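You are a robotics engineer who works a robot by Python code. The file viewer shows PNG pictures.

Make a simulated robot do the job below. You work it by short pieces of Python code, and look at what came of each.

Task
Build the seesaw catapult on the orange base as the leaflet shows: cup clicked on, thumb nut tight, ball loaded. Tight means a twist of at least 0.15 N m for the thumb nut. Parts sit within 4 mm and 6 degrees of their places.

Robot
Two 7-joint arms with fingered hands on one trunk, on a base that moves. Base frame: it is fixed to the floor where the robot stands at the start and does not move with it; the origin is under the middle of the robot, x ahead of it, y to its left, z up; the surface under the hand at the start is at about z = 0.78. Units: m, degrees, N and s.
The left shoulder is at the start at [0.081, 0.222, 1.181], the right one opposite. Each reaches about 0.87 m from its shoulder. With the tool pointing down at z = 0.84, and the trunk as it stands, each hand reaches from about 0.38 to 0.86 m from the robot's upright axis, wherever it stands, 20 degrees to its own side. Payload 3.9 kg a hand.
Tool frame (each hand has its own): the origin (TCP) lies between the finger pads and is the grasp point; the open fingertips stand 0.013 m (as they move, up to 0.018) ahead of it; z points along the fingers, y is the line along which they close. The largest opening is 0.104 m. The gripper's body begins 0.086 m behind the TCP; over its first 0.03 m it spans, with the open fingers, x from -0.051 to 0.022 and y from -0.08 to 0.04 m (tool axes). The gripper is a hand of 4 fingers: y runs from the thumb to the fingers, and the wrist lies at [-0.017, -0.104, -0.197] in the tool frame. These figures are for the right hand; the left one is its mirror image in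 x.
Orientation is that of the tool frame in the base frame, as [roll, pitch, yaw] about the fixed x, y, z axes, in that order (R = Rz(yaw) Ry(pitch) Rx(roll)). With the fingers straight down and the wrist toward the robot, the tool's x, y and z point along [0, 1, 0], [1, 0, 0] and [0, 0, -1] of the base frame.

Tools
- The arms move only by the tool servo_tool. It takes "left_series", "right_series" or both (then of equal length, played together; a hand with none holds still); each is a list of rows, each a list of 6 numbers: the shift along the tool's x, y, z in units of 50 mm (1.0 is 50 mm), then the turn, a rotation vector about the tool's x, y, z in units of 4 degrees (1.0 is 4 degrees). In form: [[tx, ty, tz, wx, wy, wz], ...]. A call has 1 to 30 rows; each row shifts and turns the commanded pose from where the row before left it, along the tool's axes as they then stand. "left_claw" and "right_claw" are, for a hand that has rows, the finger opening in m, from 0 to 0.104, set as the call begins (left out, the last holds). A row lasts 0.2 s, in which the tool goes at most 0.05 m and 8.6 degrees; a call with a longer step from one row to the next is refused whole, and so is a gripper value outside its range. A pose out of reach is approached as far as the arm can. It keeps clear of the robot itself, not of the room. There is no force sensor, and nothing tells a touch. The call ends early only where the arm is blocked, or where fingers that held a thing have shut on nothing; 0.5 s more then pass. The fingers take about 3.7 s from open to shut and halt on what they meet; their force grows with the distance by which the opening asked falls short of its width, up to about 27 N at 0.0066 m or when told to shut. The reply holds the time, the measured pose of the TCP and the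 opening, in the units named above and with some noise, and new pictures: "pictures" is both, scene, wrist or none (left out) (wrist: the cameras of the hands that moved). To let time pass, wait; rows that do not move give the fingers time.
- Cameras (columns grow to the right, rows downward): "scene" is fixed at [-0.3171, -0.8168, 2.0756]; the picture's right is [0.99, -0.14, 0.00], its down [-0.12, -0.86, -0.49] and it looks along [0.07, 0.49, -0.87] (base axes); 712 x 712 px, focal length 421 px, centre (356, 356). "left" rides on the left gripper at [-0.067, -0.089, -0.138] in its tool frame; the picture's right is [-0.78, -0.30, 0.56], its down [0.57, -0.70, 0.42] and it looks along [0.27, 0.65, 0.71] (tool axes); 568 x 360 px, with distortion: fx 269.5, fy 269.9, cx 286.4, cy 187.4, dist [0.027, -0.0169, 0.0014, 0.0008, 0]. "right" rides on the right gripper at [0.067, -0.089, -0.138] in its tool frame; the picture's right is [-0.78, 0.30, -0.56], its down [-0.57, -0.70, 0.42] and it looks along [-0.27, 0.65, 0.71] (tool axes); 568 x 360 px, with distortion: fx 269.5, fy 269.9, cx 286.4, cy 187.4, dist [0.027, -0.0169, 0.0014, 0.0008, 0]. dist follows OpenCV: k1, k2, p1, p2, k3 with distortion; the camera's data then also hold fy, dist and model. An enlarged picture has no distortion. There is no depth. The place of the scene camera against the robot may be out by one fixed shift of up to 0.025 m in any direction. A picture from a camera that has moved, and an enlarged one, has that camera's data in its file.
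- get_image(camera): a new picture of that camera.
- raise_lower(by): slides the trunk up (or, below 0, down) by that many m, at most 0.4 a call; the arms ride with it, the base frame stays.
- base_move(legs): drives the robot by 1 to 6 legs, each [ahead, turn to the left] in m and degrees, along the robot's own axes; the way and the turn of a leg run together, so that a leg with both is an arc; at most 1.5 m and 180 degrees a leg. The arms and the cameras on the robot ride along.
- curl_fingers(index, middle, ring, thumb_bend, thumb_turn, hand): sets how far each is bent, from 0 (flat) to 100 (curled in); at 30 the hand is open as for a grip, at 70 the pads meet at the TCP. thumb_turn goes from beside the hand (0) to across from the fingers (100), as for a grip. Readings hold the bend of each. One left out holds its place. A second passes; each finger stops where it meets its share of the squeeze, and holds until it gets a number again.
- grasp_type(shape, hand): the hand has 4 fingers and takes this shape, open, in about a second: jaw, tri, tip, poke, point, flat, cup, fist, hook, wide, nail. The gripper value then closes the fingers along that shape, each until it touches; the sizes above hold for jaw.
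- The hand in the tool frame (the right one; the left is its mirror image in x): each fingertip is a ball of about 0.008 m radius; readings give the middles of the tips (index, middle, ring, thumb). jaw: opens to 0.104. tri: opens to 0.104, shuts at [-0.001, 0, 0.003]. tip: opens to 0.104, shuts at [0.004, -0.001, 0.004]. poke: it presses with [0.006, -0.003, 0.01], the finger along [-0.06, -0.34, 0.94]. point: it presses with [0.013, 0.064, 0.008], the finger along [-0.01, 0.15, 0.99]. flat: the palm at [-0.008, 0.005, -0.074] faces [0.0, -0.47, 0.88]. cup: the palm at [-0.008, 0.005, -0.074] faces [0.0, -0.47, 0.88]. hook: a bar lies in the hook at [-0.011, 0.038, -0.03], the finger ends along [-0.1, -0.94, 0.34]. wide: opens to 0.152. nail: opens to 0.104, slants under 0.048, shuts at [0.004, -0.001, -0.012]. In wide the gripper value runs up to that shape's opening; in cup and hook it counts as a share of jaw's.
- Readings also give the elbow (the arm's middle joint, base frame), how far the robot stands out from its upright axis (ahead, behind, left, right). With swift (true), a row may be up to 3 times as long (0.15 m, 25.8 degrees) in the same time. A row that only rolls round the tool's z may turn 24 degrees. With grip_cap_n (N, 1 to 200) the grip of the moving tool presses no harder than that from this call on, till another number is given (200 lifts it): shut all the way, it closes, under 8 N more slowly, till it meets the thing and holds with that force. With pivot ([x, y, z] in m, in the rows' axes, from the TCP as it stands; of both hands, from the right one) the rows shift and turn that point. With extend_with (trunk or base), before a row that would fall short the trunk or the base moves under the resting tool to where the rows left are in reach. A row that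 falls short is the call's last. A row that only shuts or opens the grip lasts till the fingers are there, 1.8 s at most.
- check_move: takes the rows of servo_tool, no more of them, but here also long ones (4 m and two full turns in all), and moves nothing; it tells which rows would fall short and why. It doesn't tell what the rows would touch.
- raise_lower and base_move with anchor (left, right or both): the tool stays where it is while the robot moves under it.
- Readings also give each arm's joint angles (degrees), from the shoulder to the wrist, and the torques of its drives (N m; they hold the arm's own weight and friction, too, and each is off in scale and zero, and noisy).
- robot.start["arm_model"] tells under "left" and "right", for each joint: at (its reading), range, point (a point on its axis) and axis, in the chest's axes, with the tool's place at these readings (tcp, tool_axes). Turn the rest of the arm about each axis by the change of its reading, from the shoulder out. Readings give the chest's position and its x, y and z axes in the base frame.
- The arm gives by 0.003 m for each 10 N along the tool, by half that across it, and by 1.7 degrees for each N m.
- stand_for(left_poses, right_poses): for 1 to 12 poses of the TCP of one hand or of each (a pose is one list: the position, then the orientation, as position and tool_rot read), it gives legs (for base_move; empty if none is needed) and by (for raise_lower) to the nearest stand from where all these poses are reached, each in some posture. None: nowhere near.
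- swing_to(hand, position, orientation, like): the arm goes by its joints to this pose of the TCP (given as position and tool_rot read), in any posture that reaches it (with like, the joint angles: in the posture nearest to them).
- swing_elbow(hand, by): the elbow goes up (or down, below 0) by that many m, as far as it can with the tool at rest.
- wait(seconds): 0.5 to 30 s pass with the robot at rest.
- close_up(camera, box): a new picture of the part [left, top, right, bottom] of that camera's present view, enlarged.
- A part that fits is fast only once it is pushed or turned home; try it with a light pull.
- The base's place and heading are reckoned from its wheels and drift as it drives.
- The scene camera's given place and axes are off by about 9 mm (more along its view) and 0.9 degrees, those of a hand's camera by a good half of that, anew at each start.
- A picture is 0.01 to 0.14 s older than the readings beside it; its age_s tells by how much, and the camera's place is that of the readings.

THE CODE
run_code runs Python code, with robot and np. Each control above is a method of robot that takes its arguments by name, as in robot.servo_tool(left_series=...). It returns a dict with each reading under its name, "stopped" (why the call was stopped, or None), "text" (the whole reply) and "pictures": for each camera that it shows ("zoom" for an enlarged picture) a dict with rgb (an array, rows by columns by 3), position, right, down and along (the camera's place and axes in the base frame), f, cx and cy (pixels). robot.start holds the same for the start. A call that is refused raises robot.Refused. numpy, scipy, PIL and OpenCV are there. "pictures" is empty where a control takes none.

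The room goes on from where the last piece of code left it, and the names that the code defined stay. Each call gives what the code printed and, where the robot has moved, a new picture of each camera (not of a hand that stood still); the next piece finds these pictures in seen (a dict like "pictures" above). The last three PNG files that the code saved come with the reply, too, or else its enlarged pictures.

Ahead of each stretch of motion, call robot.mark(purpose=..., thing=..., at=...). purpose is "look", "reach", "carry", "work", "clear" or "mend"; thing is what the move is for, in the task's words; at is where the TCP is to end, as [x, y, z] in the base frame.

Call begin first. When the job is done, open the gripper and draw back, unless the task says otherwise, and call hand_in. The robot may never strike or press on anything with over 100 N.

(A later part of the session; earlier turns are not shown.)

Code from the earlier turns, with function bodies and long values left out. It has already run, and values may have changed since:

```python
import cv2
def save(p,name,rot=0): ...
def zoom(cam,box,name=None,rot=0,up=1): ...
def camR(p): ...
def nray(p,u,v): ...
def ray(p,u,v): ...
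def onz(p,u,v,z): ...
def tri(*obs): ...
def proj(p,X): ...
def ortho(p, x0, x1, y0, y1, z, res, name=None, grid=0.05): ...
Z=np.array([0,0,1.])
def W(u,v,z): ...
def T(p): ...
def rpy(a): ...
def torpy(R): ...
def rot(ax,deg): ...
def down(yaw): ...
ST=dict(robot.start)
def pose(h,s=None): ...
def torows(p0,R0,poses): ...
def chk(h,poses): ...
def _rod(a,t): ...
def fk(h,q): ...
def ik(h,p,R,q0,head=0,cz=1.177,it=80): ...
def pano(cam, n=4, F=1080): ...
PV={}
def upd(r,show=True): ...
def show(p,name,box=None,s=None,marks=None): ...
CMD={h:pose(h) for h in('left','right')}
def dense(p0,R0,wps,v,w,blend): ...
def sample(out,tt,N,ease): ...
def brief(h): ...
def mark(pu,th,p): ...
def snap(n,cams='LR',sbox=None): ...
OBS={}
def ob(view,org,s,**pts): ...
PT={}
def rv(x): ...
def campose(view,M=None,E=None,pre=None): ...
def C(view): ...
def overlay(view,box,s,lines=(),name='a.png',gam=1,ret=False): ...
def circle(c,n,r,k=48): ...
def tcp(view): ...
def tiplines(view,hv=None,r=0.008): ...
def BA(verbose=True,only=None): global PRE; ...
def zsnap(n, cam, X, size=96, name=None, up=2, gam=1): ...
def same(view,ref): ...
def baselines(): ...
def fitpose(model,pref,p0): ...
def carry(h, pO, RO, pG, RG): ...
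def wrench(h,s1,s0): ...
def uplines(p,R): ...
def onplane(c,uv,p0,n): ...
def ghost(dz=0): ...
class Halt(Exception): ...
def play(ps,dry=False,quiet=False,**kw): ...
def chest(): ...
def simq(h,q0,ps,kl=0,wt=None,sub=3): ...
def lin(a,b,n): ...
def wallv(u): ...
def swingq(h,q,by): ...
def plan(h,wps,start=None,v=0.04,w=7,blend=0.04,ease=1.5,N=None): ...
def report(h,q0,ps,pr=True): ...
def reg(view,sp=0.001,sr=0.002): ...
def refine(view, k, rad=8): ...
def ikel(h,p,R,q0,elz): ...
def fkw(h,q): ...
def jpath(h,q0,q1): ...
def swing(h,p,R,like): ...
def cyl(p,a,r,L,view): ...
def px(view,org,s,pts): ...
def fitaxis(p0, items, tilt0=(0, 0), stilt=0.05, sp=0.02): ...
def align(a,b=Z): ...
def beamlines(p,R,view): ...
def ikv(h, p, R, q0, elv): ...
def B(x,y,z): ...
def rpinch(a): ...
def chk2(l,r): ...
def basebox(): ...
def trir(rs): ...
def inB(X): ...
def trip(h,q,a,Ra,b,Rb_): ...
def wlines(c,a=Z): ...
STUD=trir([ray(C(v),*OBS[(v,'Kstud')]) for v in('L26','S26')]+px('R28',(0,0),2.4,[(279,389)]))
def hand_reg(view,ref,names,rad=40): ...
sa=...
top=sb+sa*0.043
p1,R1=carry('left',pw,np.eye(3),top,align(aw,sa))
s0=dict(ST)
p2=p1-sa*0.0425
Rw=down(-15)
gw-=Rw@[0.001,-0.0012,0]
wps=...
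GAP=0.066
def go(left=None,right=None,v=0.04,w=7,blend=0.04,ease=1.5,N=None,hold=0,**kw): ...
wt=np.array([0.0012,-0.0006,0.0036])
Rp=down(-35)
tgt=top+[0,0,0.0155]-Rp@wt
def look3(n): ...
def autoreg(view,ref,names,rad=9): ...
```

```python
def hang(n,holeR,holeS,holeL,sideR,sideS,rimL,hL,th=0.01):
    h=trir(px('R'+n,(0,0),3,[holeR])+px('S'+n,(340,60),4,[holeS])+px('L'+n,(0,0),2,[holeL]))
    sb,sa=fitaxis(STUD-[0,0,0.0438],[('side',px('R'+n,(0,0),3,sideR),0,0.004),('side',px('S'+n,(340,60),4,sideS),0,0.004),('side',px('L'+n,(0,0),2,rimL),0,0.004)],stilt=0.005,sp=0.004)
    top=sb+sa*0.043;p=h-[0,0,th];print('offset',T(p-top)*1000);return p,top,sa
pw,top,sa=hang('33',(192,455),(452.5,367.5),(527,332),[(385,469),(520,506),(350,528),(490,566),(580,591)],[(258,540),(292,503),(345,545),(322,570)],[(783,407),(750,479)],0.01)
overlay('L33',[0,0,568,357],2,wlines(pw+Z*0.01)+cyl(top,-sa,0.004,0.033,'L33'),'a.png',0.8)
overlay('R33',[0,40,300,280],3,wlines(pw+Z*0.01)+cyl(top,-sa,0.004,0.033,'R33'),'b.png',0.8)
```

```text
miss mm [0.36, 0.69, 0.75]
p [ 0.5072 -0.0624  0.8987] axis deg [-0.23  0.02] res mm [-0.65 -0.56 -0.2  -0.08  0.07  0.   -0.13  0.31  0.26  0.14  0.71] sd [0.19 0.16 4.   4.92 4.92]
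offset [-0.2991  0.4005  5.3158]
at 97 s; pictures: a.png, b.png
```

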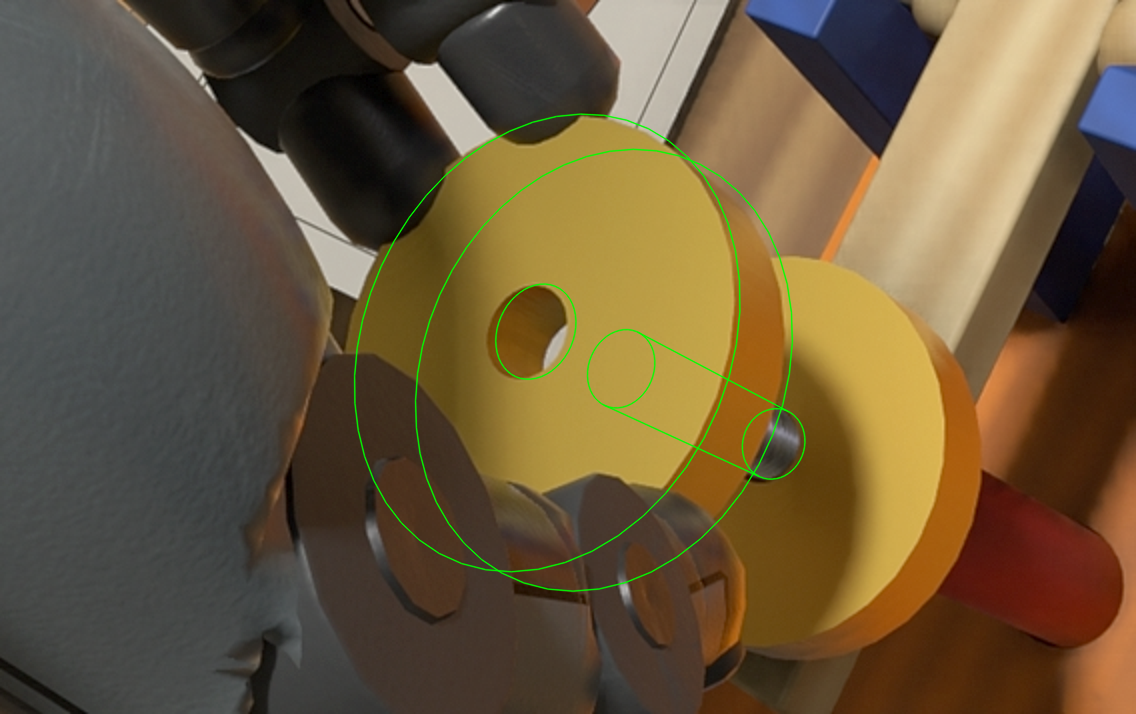

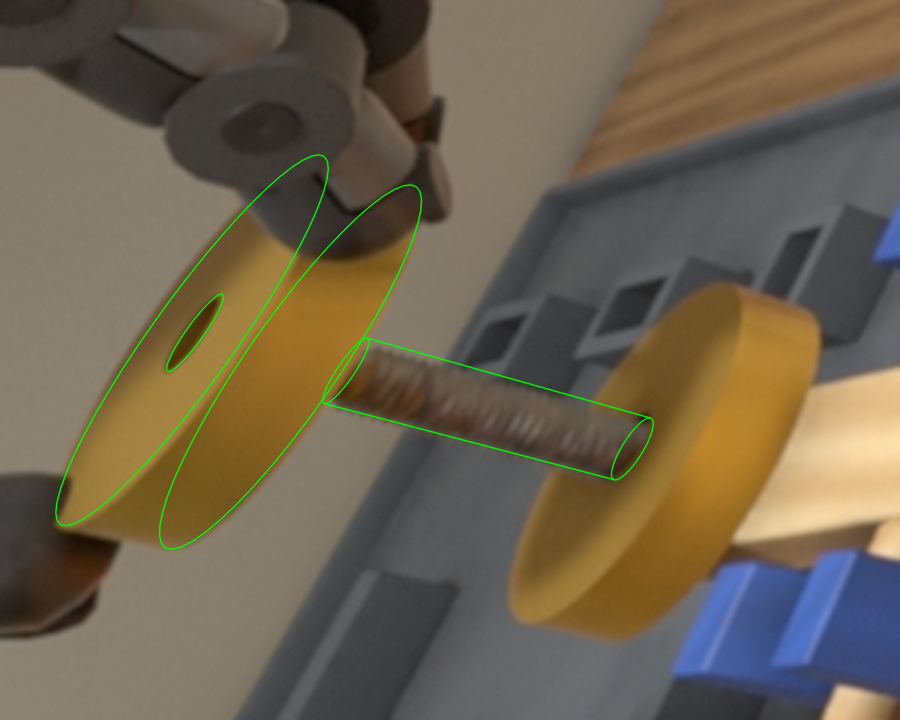

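```python
def thread_on(pw,top,drop):
    p1,R1=carry('left',pw,np.eye(3),top,np.eye(3));s0=dict(ST)
    go(left=[(p1+Z*0.002,R1,0.004),(p1-Z*0.005,R1,0.0025)],blend=0.001);F=wrench('left',ST,s0);print(F)
    if pose('left')[0][2]-CMD['left'][0][2]>0.0015 or F[0][2]<-3.5: raise Halt('does not go on')
    go(left=[(p1-Z*drop,R1,0.009)]);print(wrench('left',ST,s0))
thread_on(pw,top,0.0325)
zsnap('R34','right',B(0,0.03,0),200);overlay('R34',[0,0,400,300],2.5,[],'b.png',0.8)
p2,R1=CMD['left']
for yw in(-15,-30,-45):
    Rw=down(yw);gw=PT['w2'].copy();gw[2]=0.7975;gw-=Rw@[0.001,-0.0012,0]
    wps=[(p2+[0,0,0.05],R1,0.025),(W(0.495,0.03,0.965),down(-33),0.04),(gw+[0,0,0.05],Rw,0.04),(gw+[0,0,0.008],Rw,0.02),(gw,Rw,0.006)]
    go(left=wps,blend=0.02,dry=True)
overlay('L32p',[1700,840,2276,1442],1,wlines(PT['w2']),'a.png')
```

```text
["left joints allow a turn about the tool's z of: [210.0, -50.0]"]
left t 98.3 T [ 0.5063 -0.0654  0.9482] meas-cmd mm [ 0.1 -0.  -2. ] deg [-0.02  0.14 -0.  ] open 0.0349 q [38.2, 18.7, -45.7, 116.6, 25.1, -90.0, 34.0] elbow [0.28  0.273 0.972] cz 1.1768
   tips [[-0.0092, 0.0246, 0.0038], [0.011, 0.0241, 0.0037], [0.0301, -0.0044, -0.0638], [-0.0001, -0.0289, 0.0029]] tq [12.95, -0.52, 7.11, 6.38, -1.17, 0.79, 0.13]
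(array([ 0.3,  0.5, -0.3]), array([ 0.44,  0.6 ,  0.26, -0.35, -0.01, -0.09, -0.05]))
["left joints allow a turn about the tool's z of: [210.0, -60.0]"]
left t 99.6 T [ 0.5066 -0.0659  0.9224] meas-cmd mm [ 0.4 -0.6 -0.3] deg [-0.08  0.06  0.  ] open 0.0348 q [35.8, 19.3, -47.7, 115.4, 23.0, -86.4, 33.8] elbow [0.267 0.276 0.964] cz 1.1768
   tips [[-0.0093, 0.0225, 0.0041], [0.011, 0.0241, 0.0037], [0.0301, -0.0044, -0.0638], [-0.0001, -0.0289, 0.0029]] tq [11.83, -0.51, 6.36, 6.05, -0.88, 0.57, 0.05]
(array([-0.6,  0.6, -2. ]), array([-0.68,  0.61, -0.49, -0.68,  0.28, -0.31, -0.13]))
left wall gap 0.063 elbow zmin 0.948 end [-0.025  0.405  0.971] q [-25.  42. -18. 138.  16. -61.  22.] margins [ 41.  42. 100.  -1. 134.  21. 138.]
16 rows ['every row is in reach']
left wall gap 0.054 elbow zmin 0.951 end [-0.017  0.415  0.977] q [-24.  44. -13. 138.  32. -60.   3.] margins [ 42.  42. 100.  -0. 128.  21. 138.]
16 rows ['every row is in reach']
left wall gap 0.046 elbow zmin 0.954 end [-0.002  0.425  0.981] q [-22.  46.  -9. 136.  49. -62. -16.] margins [ 44.  42. 100.   2. 112.  21. 138.]
16 rows ['every row is in reach']
at 100 s; pictures: scene, left, b.png, a.png
```

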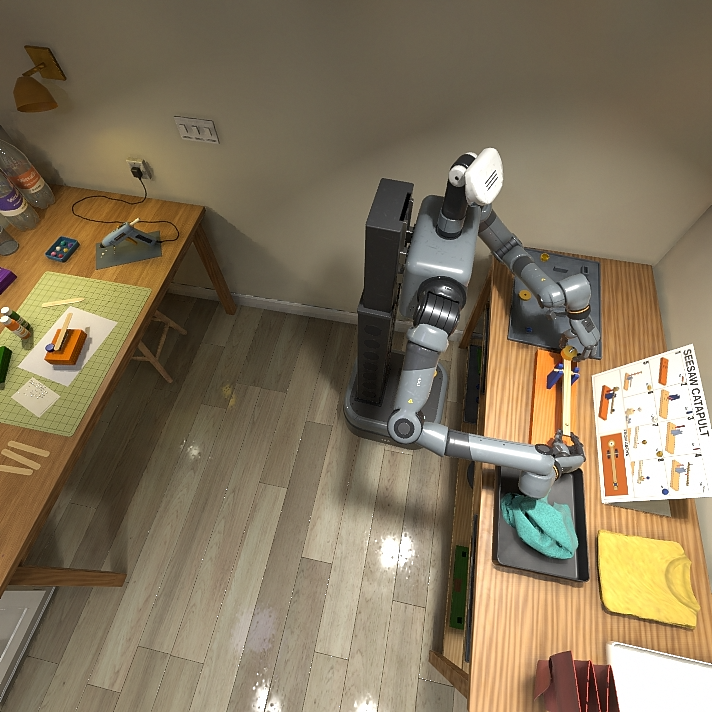

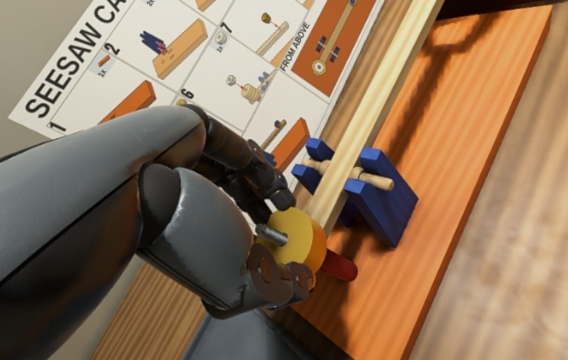

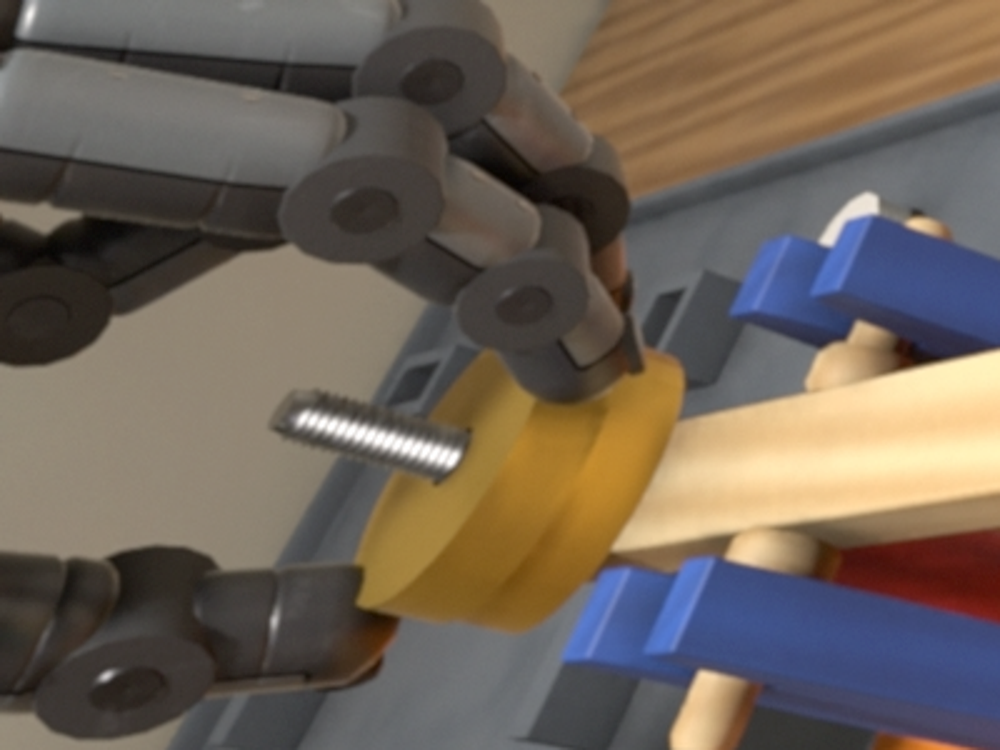

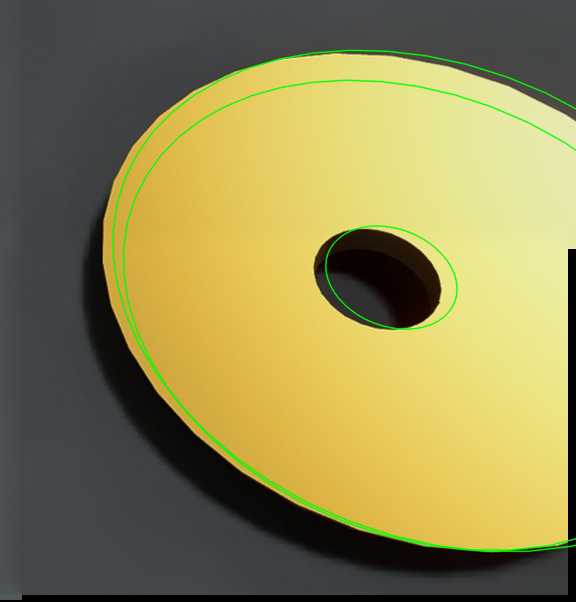

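```python
o,d=px('L32p',(1700,840),1,[(376,278)])[0];w2=o+d*(0.7946-o[2])/d[2];print(T(w2),T(PT['w2']));w2=(w2+PT['w2'])/2
for yw in(20,5,-10):
    Rw=down(yw);gw=w2.copy();gw[2]=0.7975;gw-=Rw@[0.001,-0.0012,0]
    wps=[(p2+[0,0,0.05],R1,0.025),(W(0.505,0.03,0.96),down(-25),0.04),(W(0.46,0.16,0.85),down(yw-5),0.04),(gw+[0,0,0.035],Rw,0.03),(gw+[0,0,0.008],Rw,0.02),(gw,Rw,0.006)]
    report('left',ST['left_joint angles'],plan('left',wps,blend=0.03))
```

```text
[0.3948 0.235  0.7946] [0.3943 0.234  0.7941]
left wall gap 0.072 elbow zmin 0.930 end [0.005 0.405 0.96 ] q [-19.  43. -32. 136. -10. -79.  66.] margins [ 47.  42. 100.   4. 138.  20. 106.]
left wall gap 0.062 elbow zmin 0.938 end [-0.012  0.412  0.971] q [-22.  44. -26. 138.  -2. -68.  50.] margins [ 44.  42. 100.   2. 138.  20. 122.]
left wall gap 0.055 elbow zmin 0.945 end [-0.019  0.417  0.98 ] q [-25.  45. -21. 138.  11. -61.  32.] margins [ 41.  42. 100.   2. 138.  20. 136.]
at 100 s; pictures: none, as the robot has not moved
```

```python
mark('clear','second brass weight',W(0.505,-0.01,0.975))
go(left=[(p2,R1)],N=2,left_claw=0.058,quiet=True)
Rw=down(-10);gw=w2.copy();gw[2]=0.7975;gw-=Rw@[0.001,-0.0012,0]
go(left=[(p2+[0,0,0.05],R1,0.025),(W(0.505,-0.01,0.975),R1,0.04)],blend=0.018)
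q1=ikv('left',gw+[0,0,0.035],Rw,ST['left_joint angles'],0.37);print(q1);jpath('left',ST['left_joint angles'],q1)
```

```text
["left joints allow a turn about the tool's z of: [220.0, -40.0]"]
left t 102.6 T [ 0.5058 -0.0097  0.974 ] meas-cmd mm [ 0.8  0.3 -1. ] deg [-0.14 -0.02  0.1 ] open 0.0583 q [35.0, 24.2, -38.0, 124.1, 30.3, -93.8, 29.9] elbow [0.267 0.305 0.971] cz 1.1768
   tips [[-0.0102, 0.0368, 0.0042], [0.0097, 0.0367, 0.0045], [0.0304, -0.007, -0.0546], [-0.0004, -0.0378, 0.0027]] tq [12.51, 0.43, 6.23, 5.7, -0.96, 0.58, 0.11]
[-24.7994  32.3241 -14.9059 142.767   12.1282 -71.8712  19.3805]
  tcp [ 0.507 -0.01   0.975] z [ 0. -0. -1.] elbow [0.269 0.303 0.972]
  tcp [0.502 0.025 0.945] z [-0.01 -0.06 -1.  ] elbow [0.226 0.32  0.947]
  tcp [0.492 0.063 0.916] z [-0.02 -0.09 -1.  ] elbow [0.177 0.334 0.929]
  tcp [0.477 0.105 0.889] z [-0.01 -0.11 -0.99] elbow [0.126 0.346 0.919]
  tcp [0.455 0.148 0.865] z [-0.   -0.09 -1.  ] elbow [0.074 0.356 0.919]
  tcp [0.428 0.191 0.846] z [ 0.   -0.06 -1.  ] elbow [0.022 0.362 0.927]
  tcp [0.395 0.233 0.832] z [-0. -0. -1.] elbow [-0.028  0.366  0.944]
at 103 s; pictures: scene, left
```

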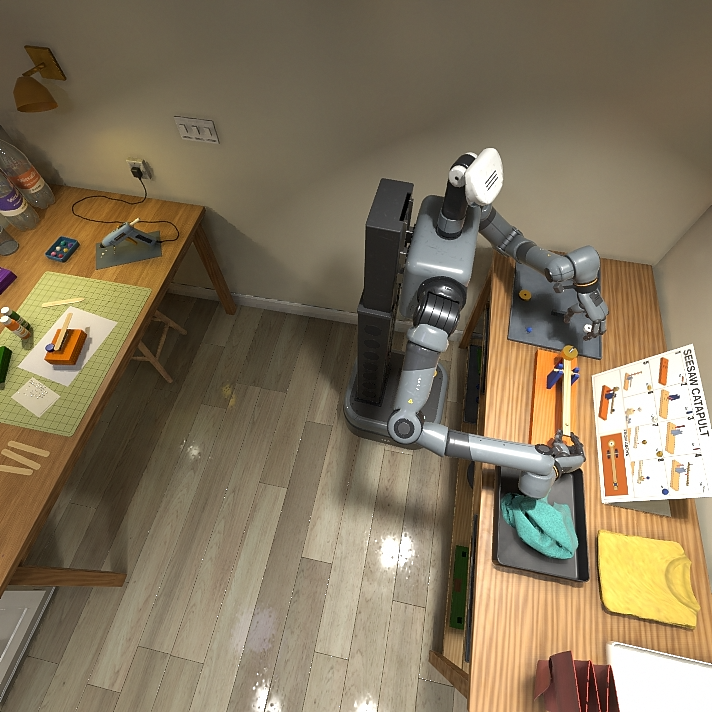

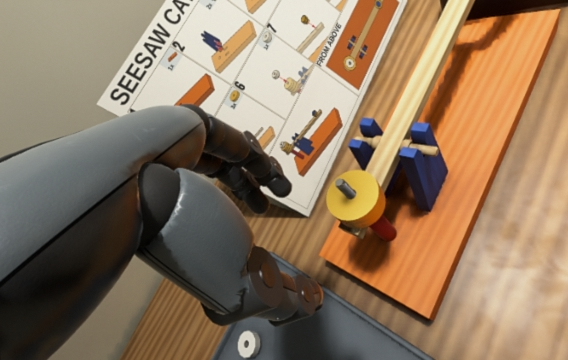

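```python
hv=gw+W(0.014,-0.003,0.032)
q1=ikv('left',hv,Rw,ST['left_joint angles'],0.37);print(q1)
mark('reach','third brass weight',gw)
swing('left',hv,Rw,q1)
go(left=[(gw+[0,0,0.016],Rw,0.015),(gw,Rw,0.008)],blend=0.004)
zsnap('L35','left',w2,170);overlay('L35',[0,0,568,357],1.5,wlines(w2)+tiplines('L35'),'a.png',0.8)
```

```text
[-21.6603  31.8872 -15.6142 140.3509  12.3244 -72.4337  19.7592]
left t 104.8 T [0.4089 0.2299 0.8294] meas-cmd mm [-0.6 -0.4 -0.1] deg [-0.21 -0.06 -0.2 ] open 0.0583 q [-21.5, 32.1, -15.5, 140.2, 12.8, -72.2, 19.6] elbow [-0.012  0.368  0.937] cz 1.177
   tips [[-0.0102, 0.0368, 0.0042], [0.0097, 0.0367, 0.0045], [0.0304, -0.007, -0.0546], [-0.0004, -0.0378, 0.0027]] tq [2.77, 3.7, 4.02, 8.14, -0.94, 0.65, 0.15]
["left joints allow a turn about the tool's z of: [240.0, -80.0]"]
left t 106.2 T [0.3964 0.2316 0.8059] meas-cmd mm [ 0.9 -1.7  8.4] deg [-0.03  0.41 -0.3 ] open 0.058 q [-25.1, 31.7, -16.6, 138.5, 10.9, -67.8, 18.8] elbow [-0.031  0.365  0.943] cz 1.1766
   tips [[-0.0102, 0.0368, 0.0042], [0.0097, 0.0367, 0.0045], [0.0304, -0.007, -0.0546], [0.0009, -0.0389, 0.0034]] tq [-3.13, 4.27, 1.49, 1.5, 0.21, -0.59, -0.11]
at 106 s; pictures: scene, left, a.png
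```

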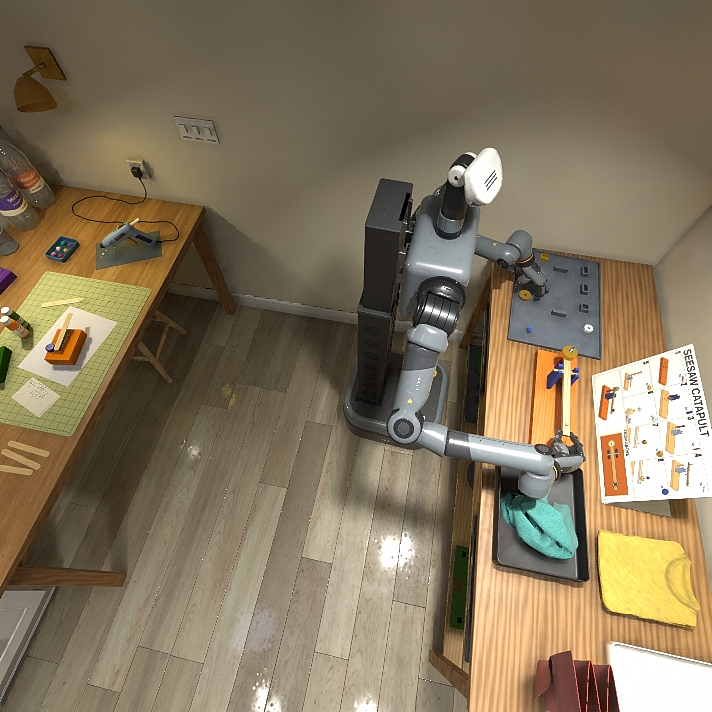

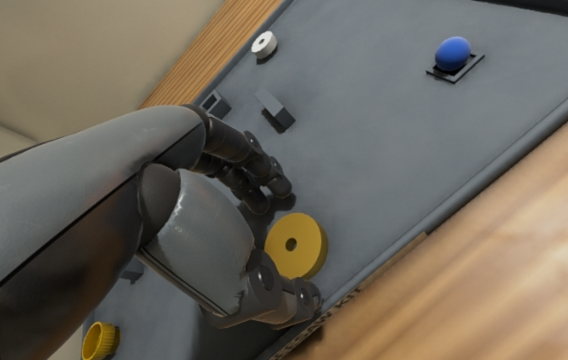

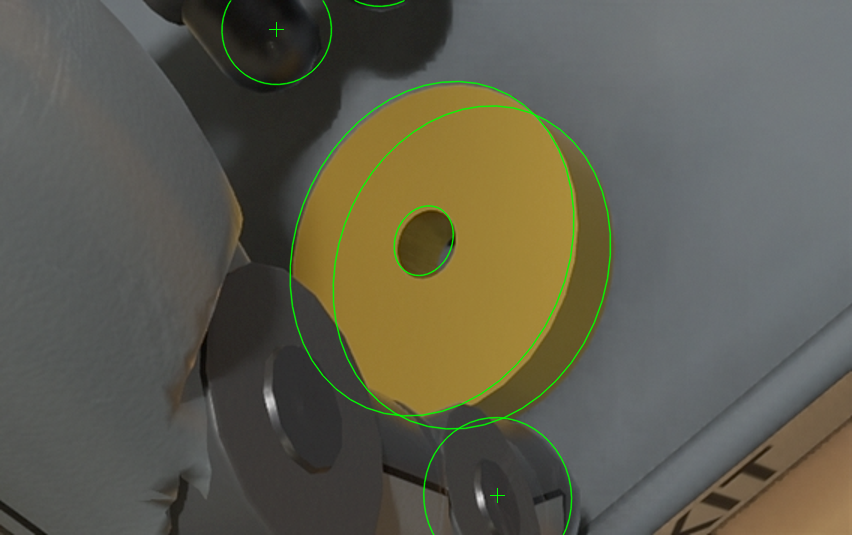

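```python
for uv in[(720,440),(850,325)]:
    o,d=px('L35',(0,0),1.5,[uv])[0];print(T(o+d*(0.7935-o[2])/d[2]))
snap('35p','L')
Rw=down(-55);gw=w2.copy();gw[2]=0.7975;gw-=Rw@[0.001,-0.0012,0]
print(T(gw+Rw@[0,-0.0378,0]))
wps=[(CMD['left'][0]+[0,0,0.016],CMD['left'][1],0.012),(gw+[0,0,0.018],Rw,0.02),(gw,Rw,0.007)]
go(left=wps,blend=0.004,dry=True)
```

```text
[0.3506 0.2178 0.7935]
[0.3509 0.1992 0.7935]
[0.3727 0.2639 0.7975]
left wall gap 0.033 elbow zmin 0.942 end [0.016 0.444 0.996] q [-18.  51.  -9. 133.  60. -62. -26.] margins [ 40.  54. 130.   4. 103.  47. 146.]
12 rows ['every row is in reach']
at 106 s; pictures: scene, L.png
```

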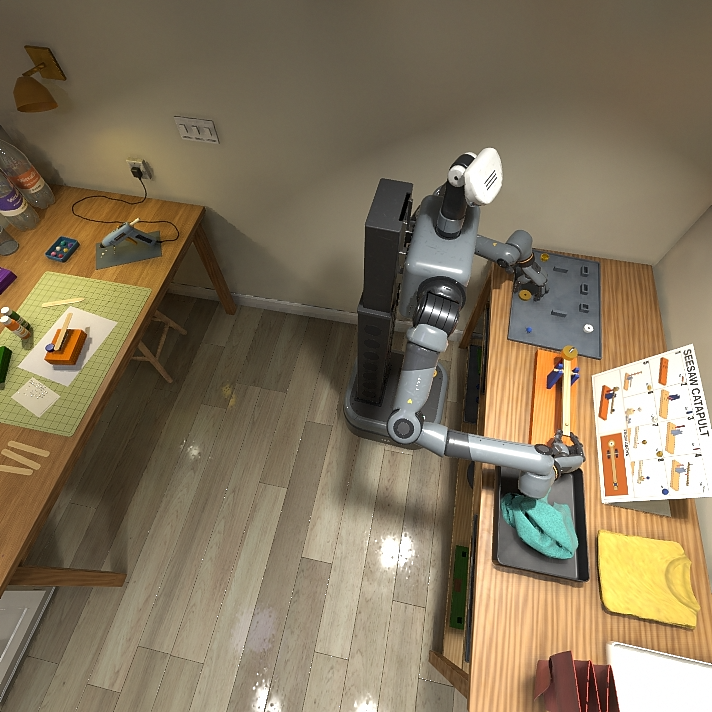

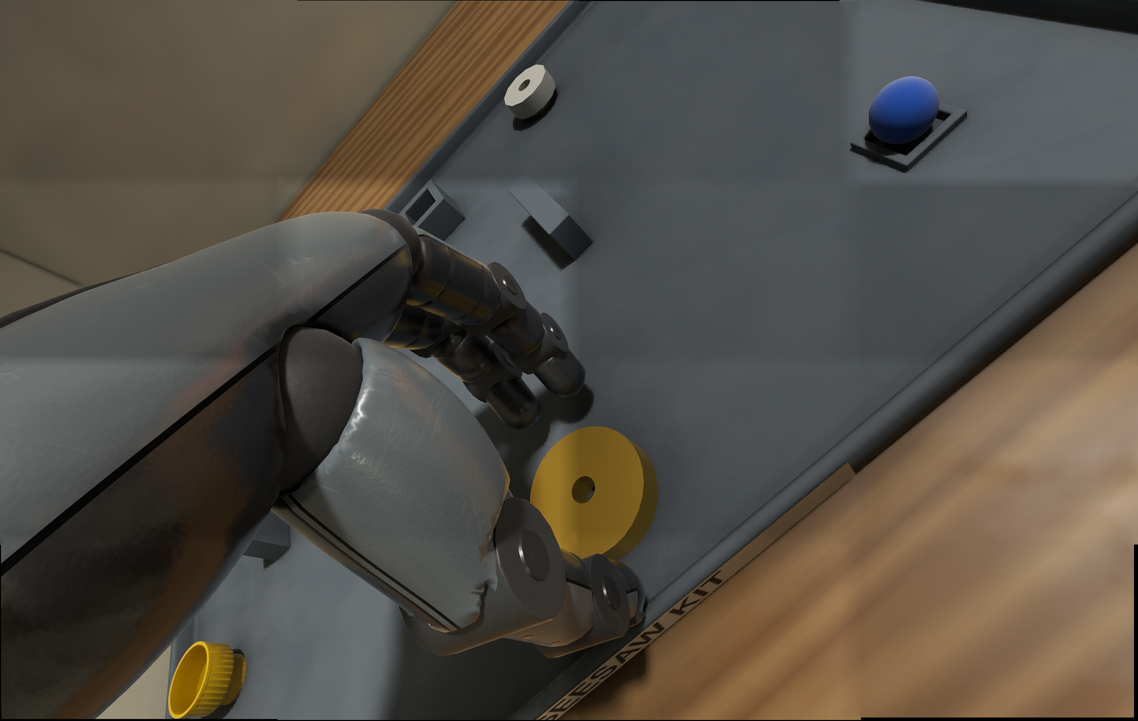

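```python
for yw in(30,42):
    Rw=down(yw);gw=w2.copy();gw[2]=0.7975;gw-=Rw@[0.001,-0.003,0]
    print(T(gw+Rw@[0,-0.0378,0]))
    wps=[(CMD['left'][0]+[0,0,0.016],CMD['left'][1],0.012),(gw+[0,0,0.018],Rw,0.02),(gw,Rw,0.007)]
    ps=go(left=wps,blend=0.004,dry=True)
    q=simq('left',ST['left_joint angles'],ps)[-1][0]
    tgt=top+[0,0,0.0155]-Rp@wt
    w2p=[(gw+[0,0,0.022],Rw,0.012),(W(0.48,0.15,0.87),down(yw-45),0.04),(tgt+W(0,0.05,0.022),Rp,0.04),(tgt+W(0,0,0.015),Rp,0.03),(tgt,Rp,0.012)]
    o=simq('left',q,plan('left',w2p,start=(gw,Rw),blend=0.02))
    for x in o[::2]: print('   ',x[0].round(0),x[1].round(3))
```

```text
[0.3649 0.2162 0.7975]
left wall gap 0.115 elbow zmin 0.904 end [-0.026  0.275  0.906] q [-23.  14. -25. 131. -25. -82.  51.] margins [ 40.  36. 122.   4. 139.  31. 121.]
11 rows ['every row is in reach']
Traceback (most recent call last):
  File "code71", line 6, in <module>
    q=simq('left',ST['left_joint angles'],ps)[-1][0]
      ~~~~^^^^^^^^^^^^^^^^^^^^^^^^^^^^^^^^^^^
  File "code29", line 23, in simq
    for p,R in ps:
        ^^^
ValueError: too many values to unpack (expected 2)
at 106 s; pictures: scene
```

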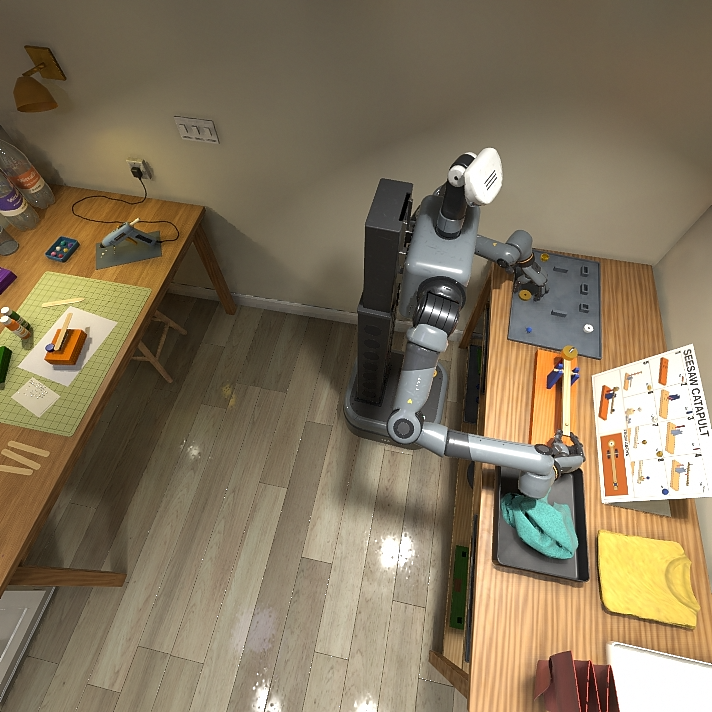

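```python
Rw=down(36);gw=w2.copy();gw[2]=0.7975;gw-=Rw@[0.001,-0.0035,0]
wps=[(CMD['left'][0]+[0,0,0.016],CMD['left'][1],0.012),(gw+[0,0,0.018],Rw,0.02),(gw,Rw,0.007)]
mark('mend','third brass weight',gw)
go(left=wps,blend=0.004,w=8)
zsnap('L36','left',w2,170);overlay('L36',[0,0,568,357],1.5,wlines(w2)+tiplines('L36'),'a.png',0.8)
tgt=top+[0,0,0.0155]-Rp@wt
w2p=[(gw+[0,0,0.022],Rw,0.012),(W(0.48,0.15,0.87),down(-5),0.04),(tgt+W(0,0.055,0.022),Rp,0.04),(tgt+W(0,0,0.015),Rp,0.03),(tgt,Rp,0.012)]
for x in simq('left',ST['left_joint angles'],plan('left',w2p,blend=0.02))[::2]: print('   ',x[0].round(0),x[1].round(3))
```

```text
["left joints allow a turn about the tool's z of: [290.0, -50.0]"]
left t 108.8 T [0.3968 0.2355 0.797 ] meas-cmd mm [-1.1 -0.3 -0.5] deg [ 0.04 -0.22 -0.2 ] open 0.0597 q [-22.1, 12.6, -26.3, 129.9, -28.9, -84.6, 56.5] elbow [-0.02   0.269  0.903] cz 1.1761
   tips [[-0.0102, 0.0368, 0.0042], [0.0097, 0.0367, 0.0045], [0.0304, -0.007, -0.0546], [0.0002, -0.0375, 0.003]] tq [2.08, 0.45, 2.06, 8.11, -1.13, 0.53, 0.15]
    [-22.  12. -26. 130. -29. -86.  56.] [-0.018  0.269  0.902]
    [-20.  12. -26. 133. -27. -89.  53.] [-0.007  0.27   0.899]
    [-14.  14. -27. 133. -20. -89.  44.] [0.025 0.282 0.895]
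    [ -7.  16. -26. 132. -10. -89.  35.] [0.062 0.29  0.894]
    [  1.  17. -26. 130.   0. -90.  26.] [0.104 0.294 0.896]
    [ 12.  14. -29. 129.   7. -96.  22.] [0.16  0.275 0.903]
    [  23.   10.  -30.  125.   14. -101.   18.] [0.216 0.246 0.922]
    [  31.    5.  -33.  118.   16. -101.   18.] [0.246 0.215 0.94 ]
    [ 31.   3. -37. 115.  14. -98.  20.] [0.246 0.206 0.94 ]
at 109 s; pictures: scene, left, a.png
```

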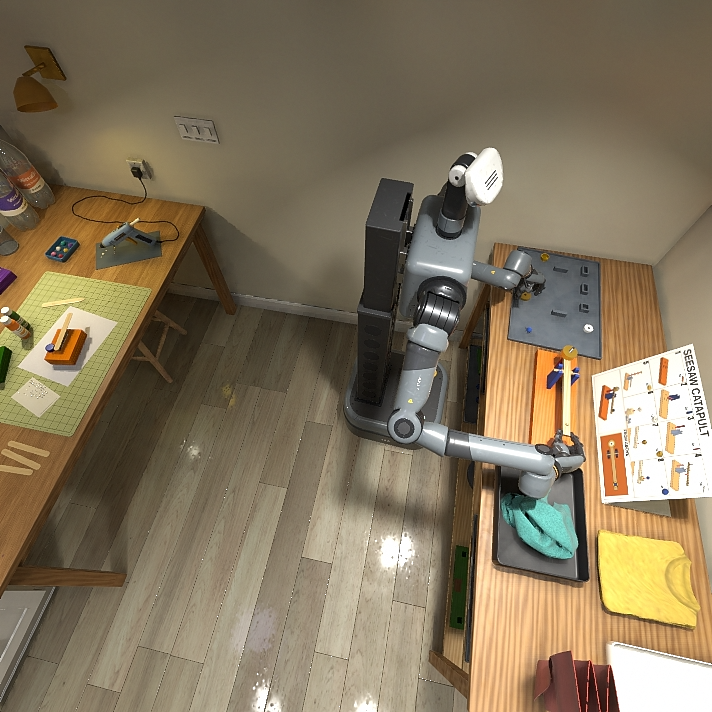

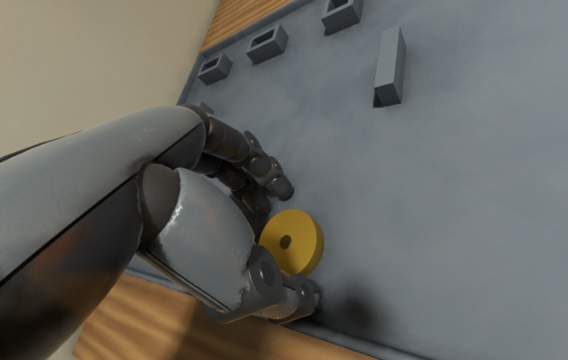

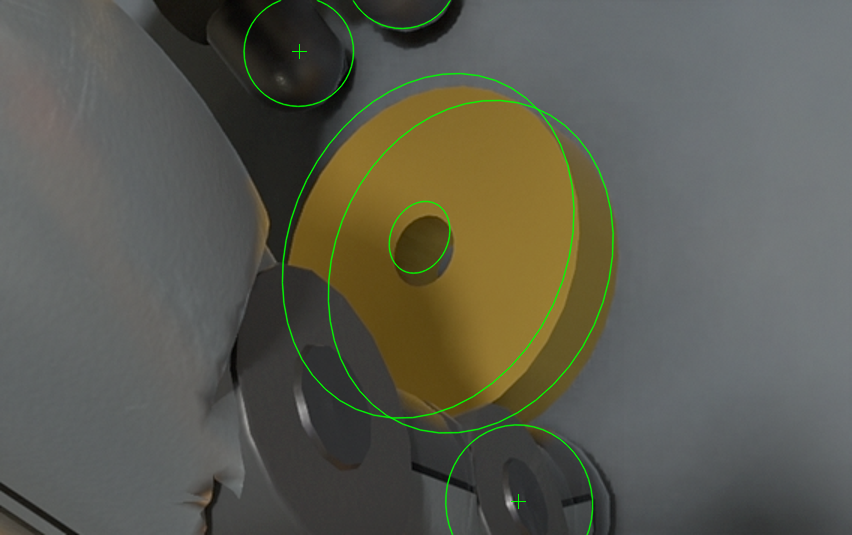

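```python
mark('reach','third brass weight',gw)
gw=gw+Rw@[0,-0.002,0]
go(left=[(gw,Rw)],N=6,left_claw=0.0,grip_cap_n=12)
if not 0.03<ST['left_opening']<0.042: raise Halt('grip?')
Rp=down(-38);wt=np.array([0.002,-0.0008,0.0032]);tgt=top+W(-0.001,-0.0003,0.0155)-Rp@wt
mark('carry','third brass weight',tgt)
go(left=[(gw+[0,0,0.022],Rw,0.012),(W(0.48,0.15,0.87),down(-5),0.04),(tgt+W(0,0.055,0.022),Rp,0.04),(tgt+W(0,0,0.015),Rp,0.03),(tgt,Rp,0.012)],blend=0.02)
look3('37')
overlay('L37',[0,0,568,357],2,[],'a.png',0.8);overlay('R37',[0,0,330,280],3,[],'b.png',0.8);overlay('S37',[340,60,560,260],4,[],'c.png',0.8)
```

```text
["left joints allow a turn about the tool's z of: [290.0, -50.0]"]
left t 111.4 T [0.397  0.2346 0.799 ] meas-cmd mm [0.7 0.  1.5] deg [-0.1 -0.2 -0.3] open 0.0338 q [-22.4, 12.6, -26.5, 130.1, -29.1, -84.4, 56.6] elbow [-0.023  0.27   0.905] cz 1.1761
   tips [[-0.0093, 0.0227, 0.0044], [0.0114, 0.0226, 0.0042], [0.0301, -0.0047, -0.0642], [0.0008, -0.0287, 0.003]] tq [1.41, 0.53, 1.16, 8.39, -1.18, 0.41, 0.16]
["left joints allow a turn about the tool's z of: [210.0, -50.0]"]
left t 115.4 T [ 0.5049 -0.064   0.9601] meas-cmd mm [-0.6  0.8 -0.3] deg [ 0.  0. -0.] open 0.0341 q [35.8, 13.9, -41.2, 116.5, 24.0, -93.0, 26.6] elbow [0.271 0.25  0.959] cz 1.1771
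   tips [[-0.0093, 0.0227, 0.0044], [0.0114, 0.0226, 0.0042], [0.0301, -0.0047, -0.0642], [0.0008, -0.0287, 0.003]] tq [12.08, -1.43, 6.19, 7.09, -1.02, 0.87, 0.12]
reg R37 [-0.4 -0.4 -0.2  1.6 -2.2  2. ] res [ 0.1  0.5 -0.4 -0.8 -0.1 -0.   0.4  0.1]
at 115 s; pictures: scene, left, a.png, b.png, c.png
```

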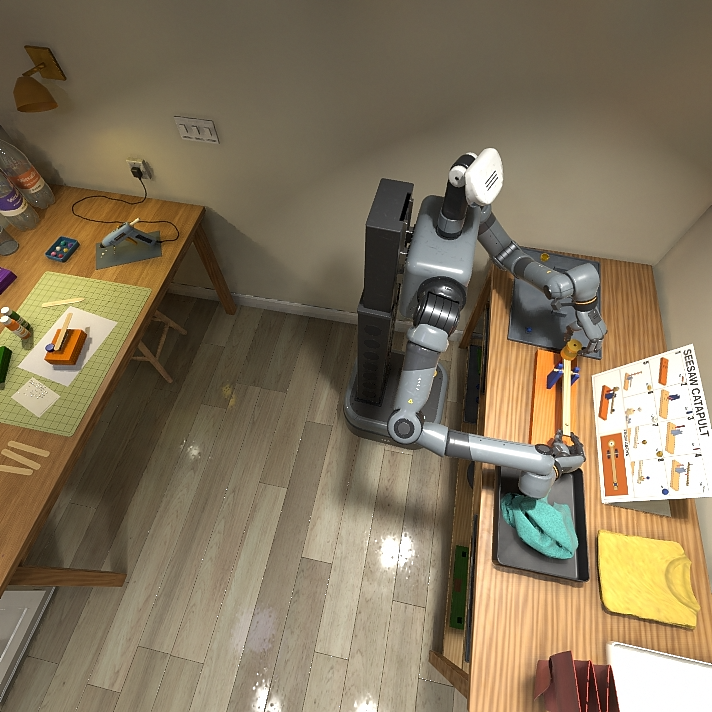

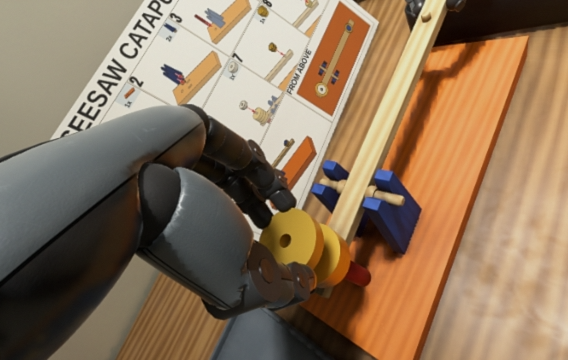

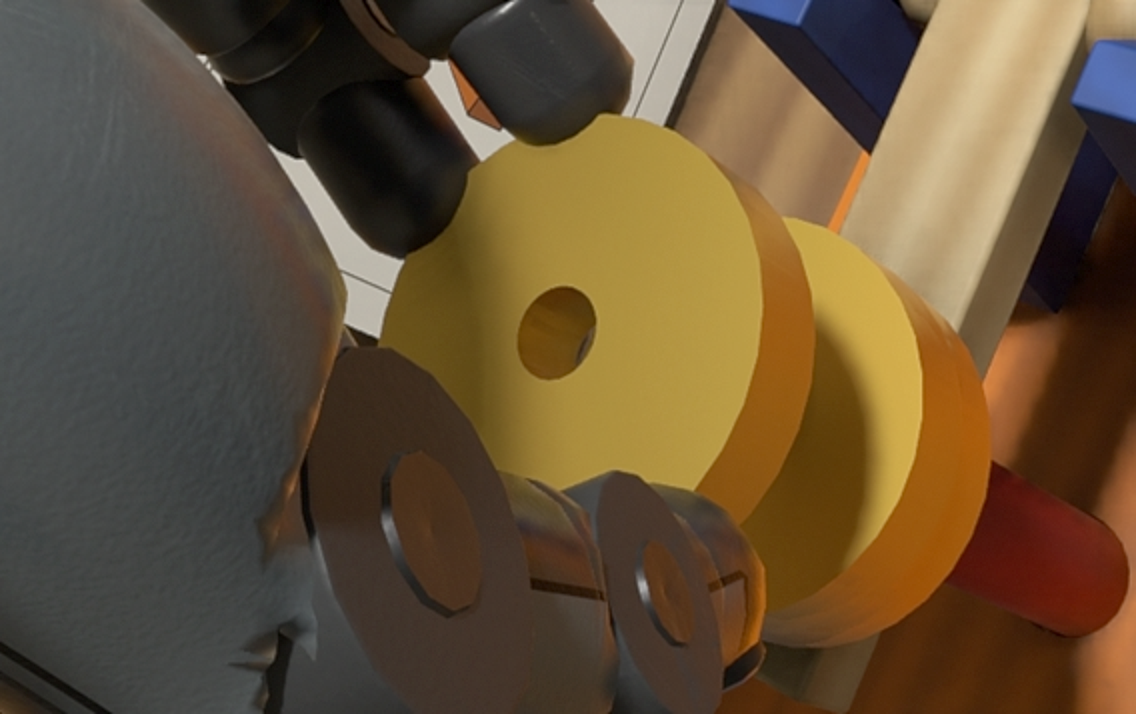

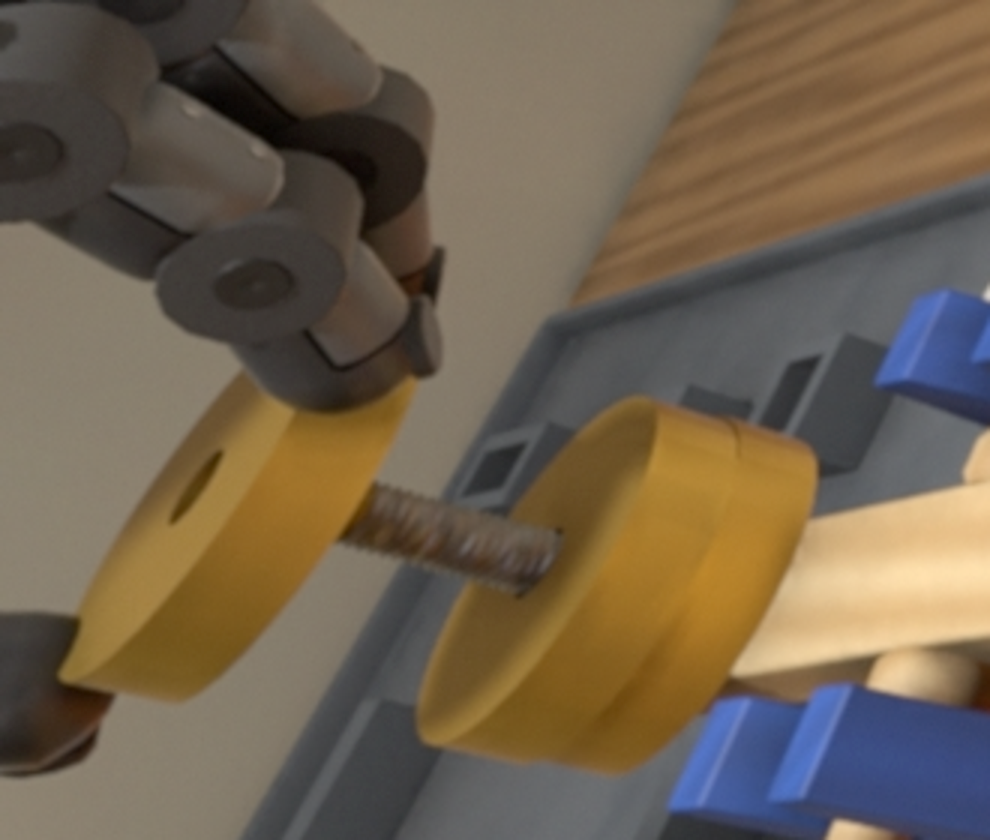

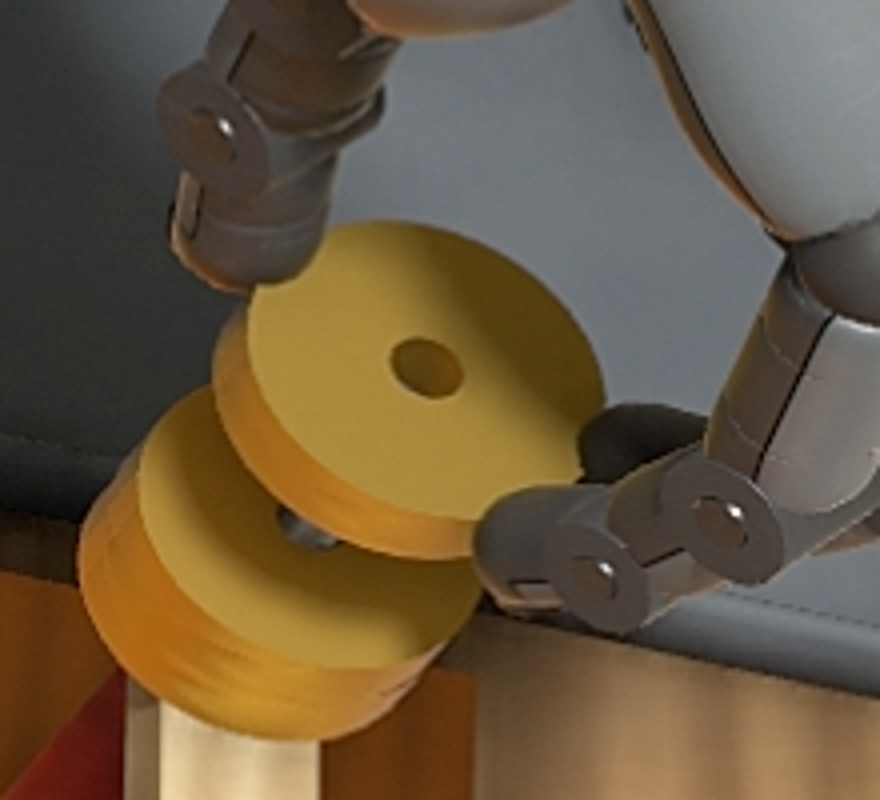

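```python
h=trir(px('R37',(0,0),3,[(197,488)])+px('S37',(340,60),4,[(427.5,368.5)])+px('L37',(0,0),2,[(557,333)]));print(T(h))
sb,sa=fitaxis(top-[0,0,0.023],[('side',px('R37',(0,0),3,[(385,484),(500,517),(355,547),(480,583)]),0,0.0038),
('rim',px('R37',(0,0),3,[(419,715),(640,395),(640,475),(550,635),(575,440)])+px('S37',(340,60),4,[(139,480),(230,615),(355,669),(470,608)])+px('L37',(0,0),2,[(922,410),(800,218),(835,585),(880,265)]),0,0.022)],stilt=0.005,sp=0.004)
top=sb+sa*0.023;pw=h-[0,0,0.01];print(T(pw-top)*1000)
overlay('L37',[0,0,568,357],2,wlines(pw+Z*0.01)+wlines(sb)[:1]+cyl(top,-sa,0.004,0.023,'L37'),'a.png',0.8)
overlay('R37',[0,40,300,280],3,wlines(pw+Z*0.01)+wlines(sb)[:1]+cyl(top,-sa,0.004,0.023,'R37'),'b.png',0.8)
```

```text
miss mm [0.49, 0.17, 0.66]
[ 0.5042 -0.0627  0.9556]
p [ 0.5055 -0.064   0.9199] axis deg [0.49 0.83] res mm [-0.11 -0.09 -0.11  0.11 -0.41 -0.11 -0.13 -0.11 -0.42  0.05 -1.28  0.15 -0.68 -0.63  0.26 -0.2   0.07] sd [0.12 0.13 0.14 6.24 5.86]
[-1.5246  0.9799  2.698 ]
at 115 s; pictures: a.png, b.png
```

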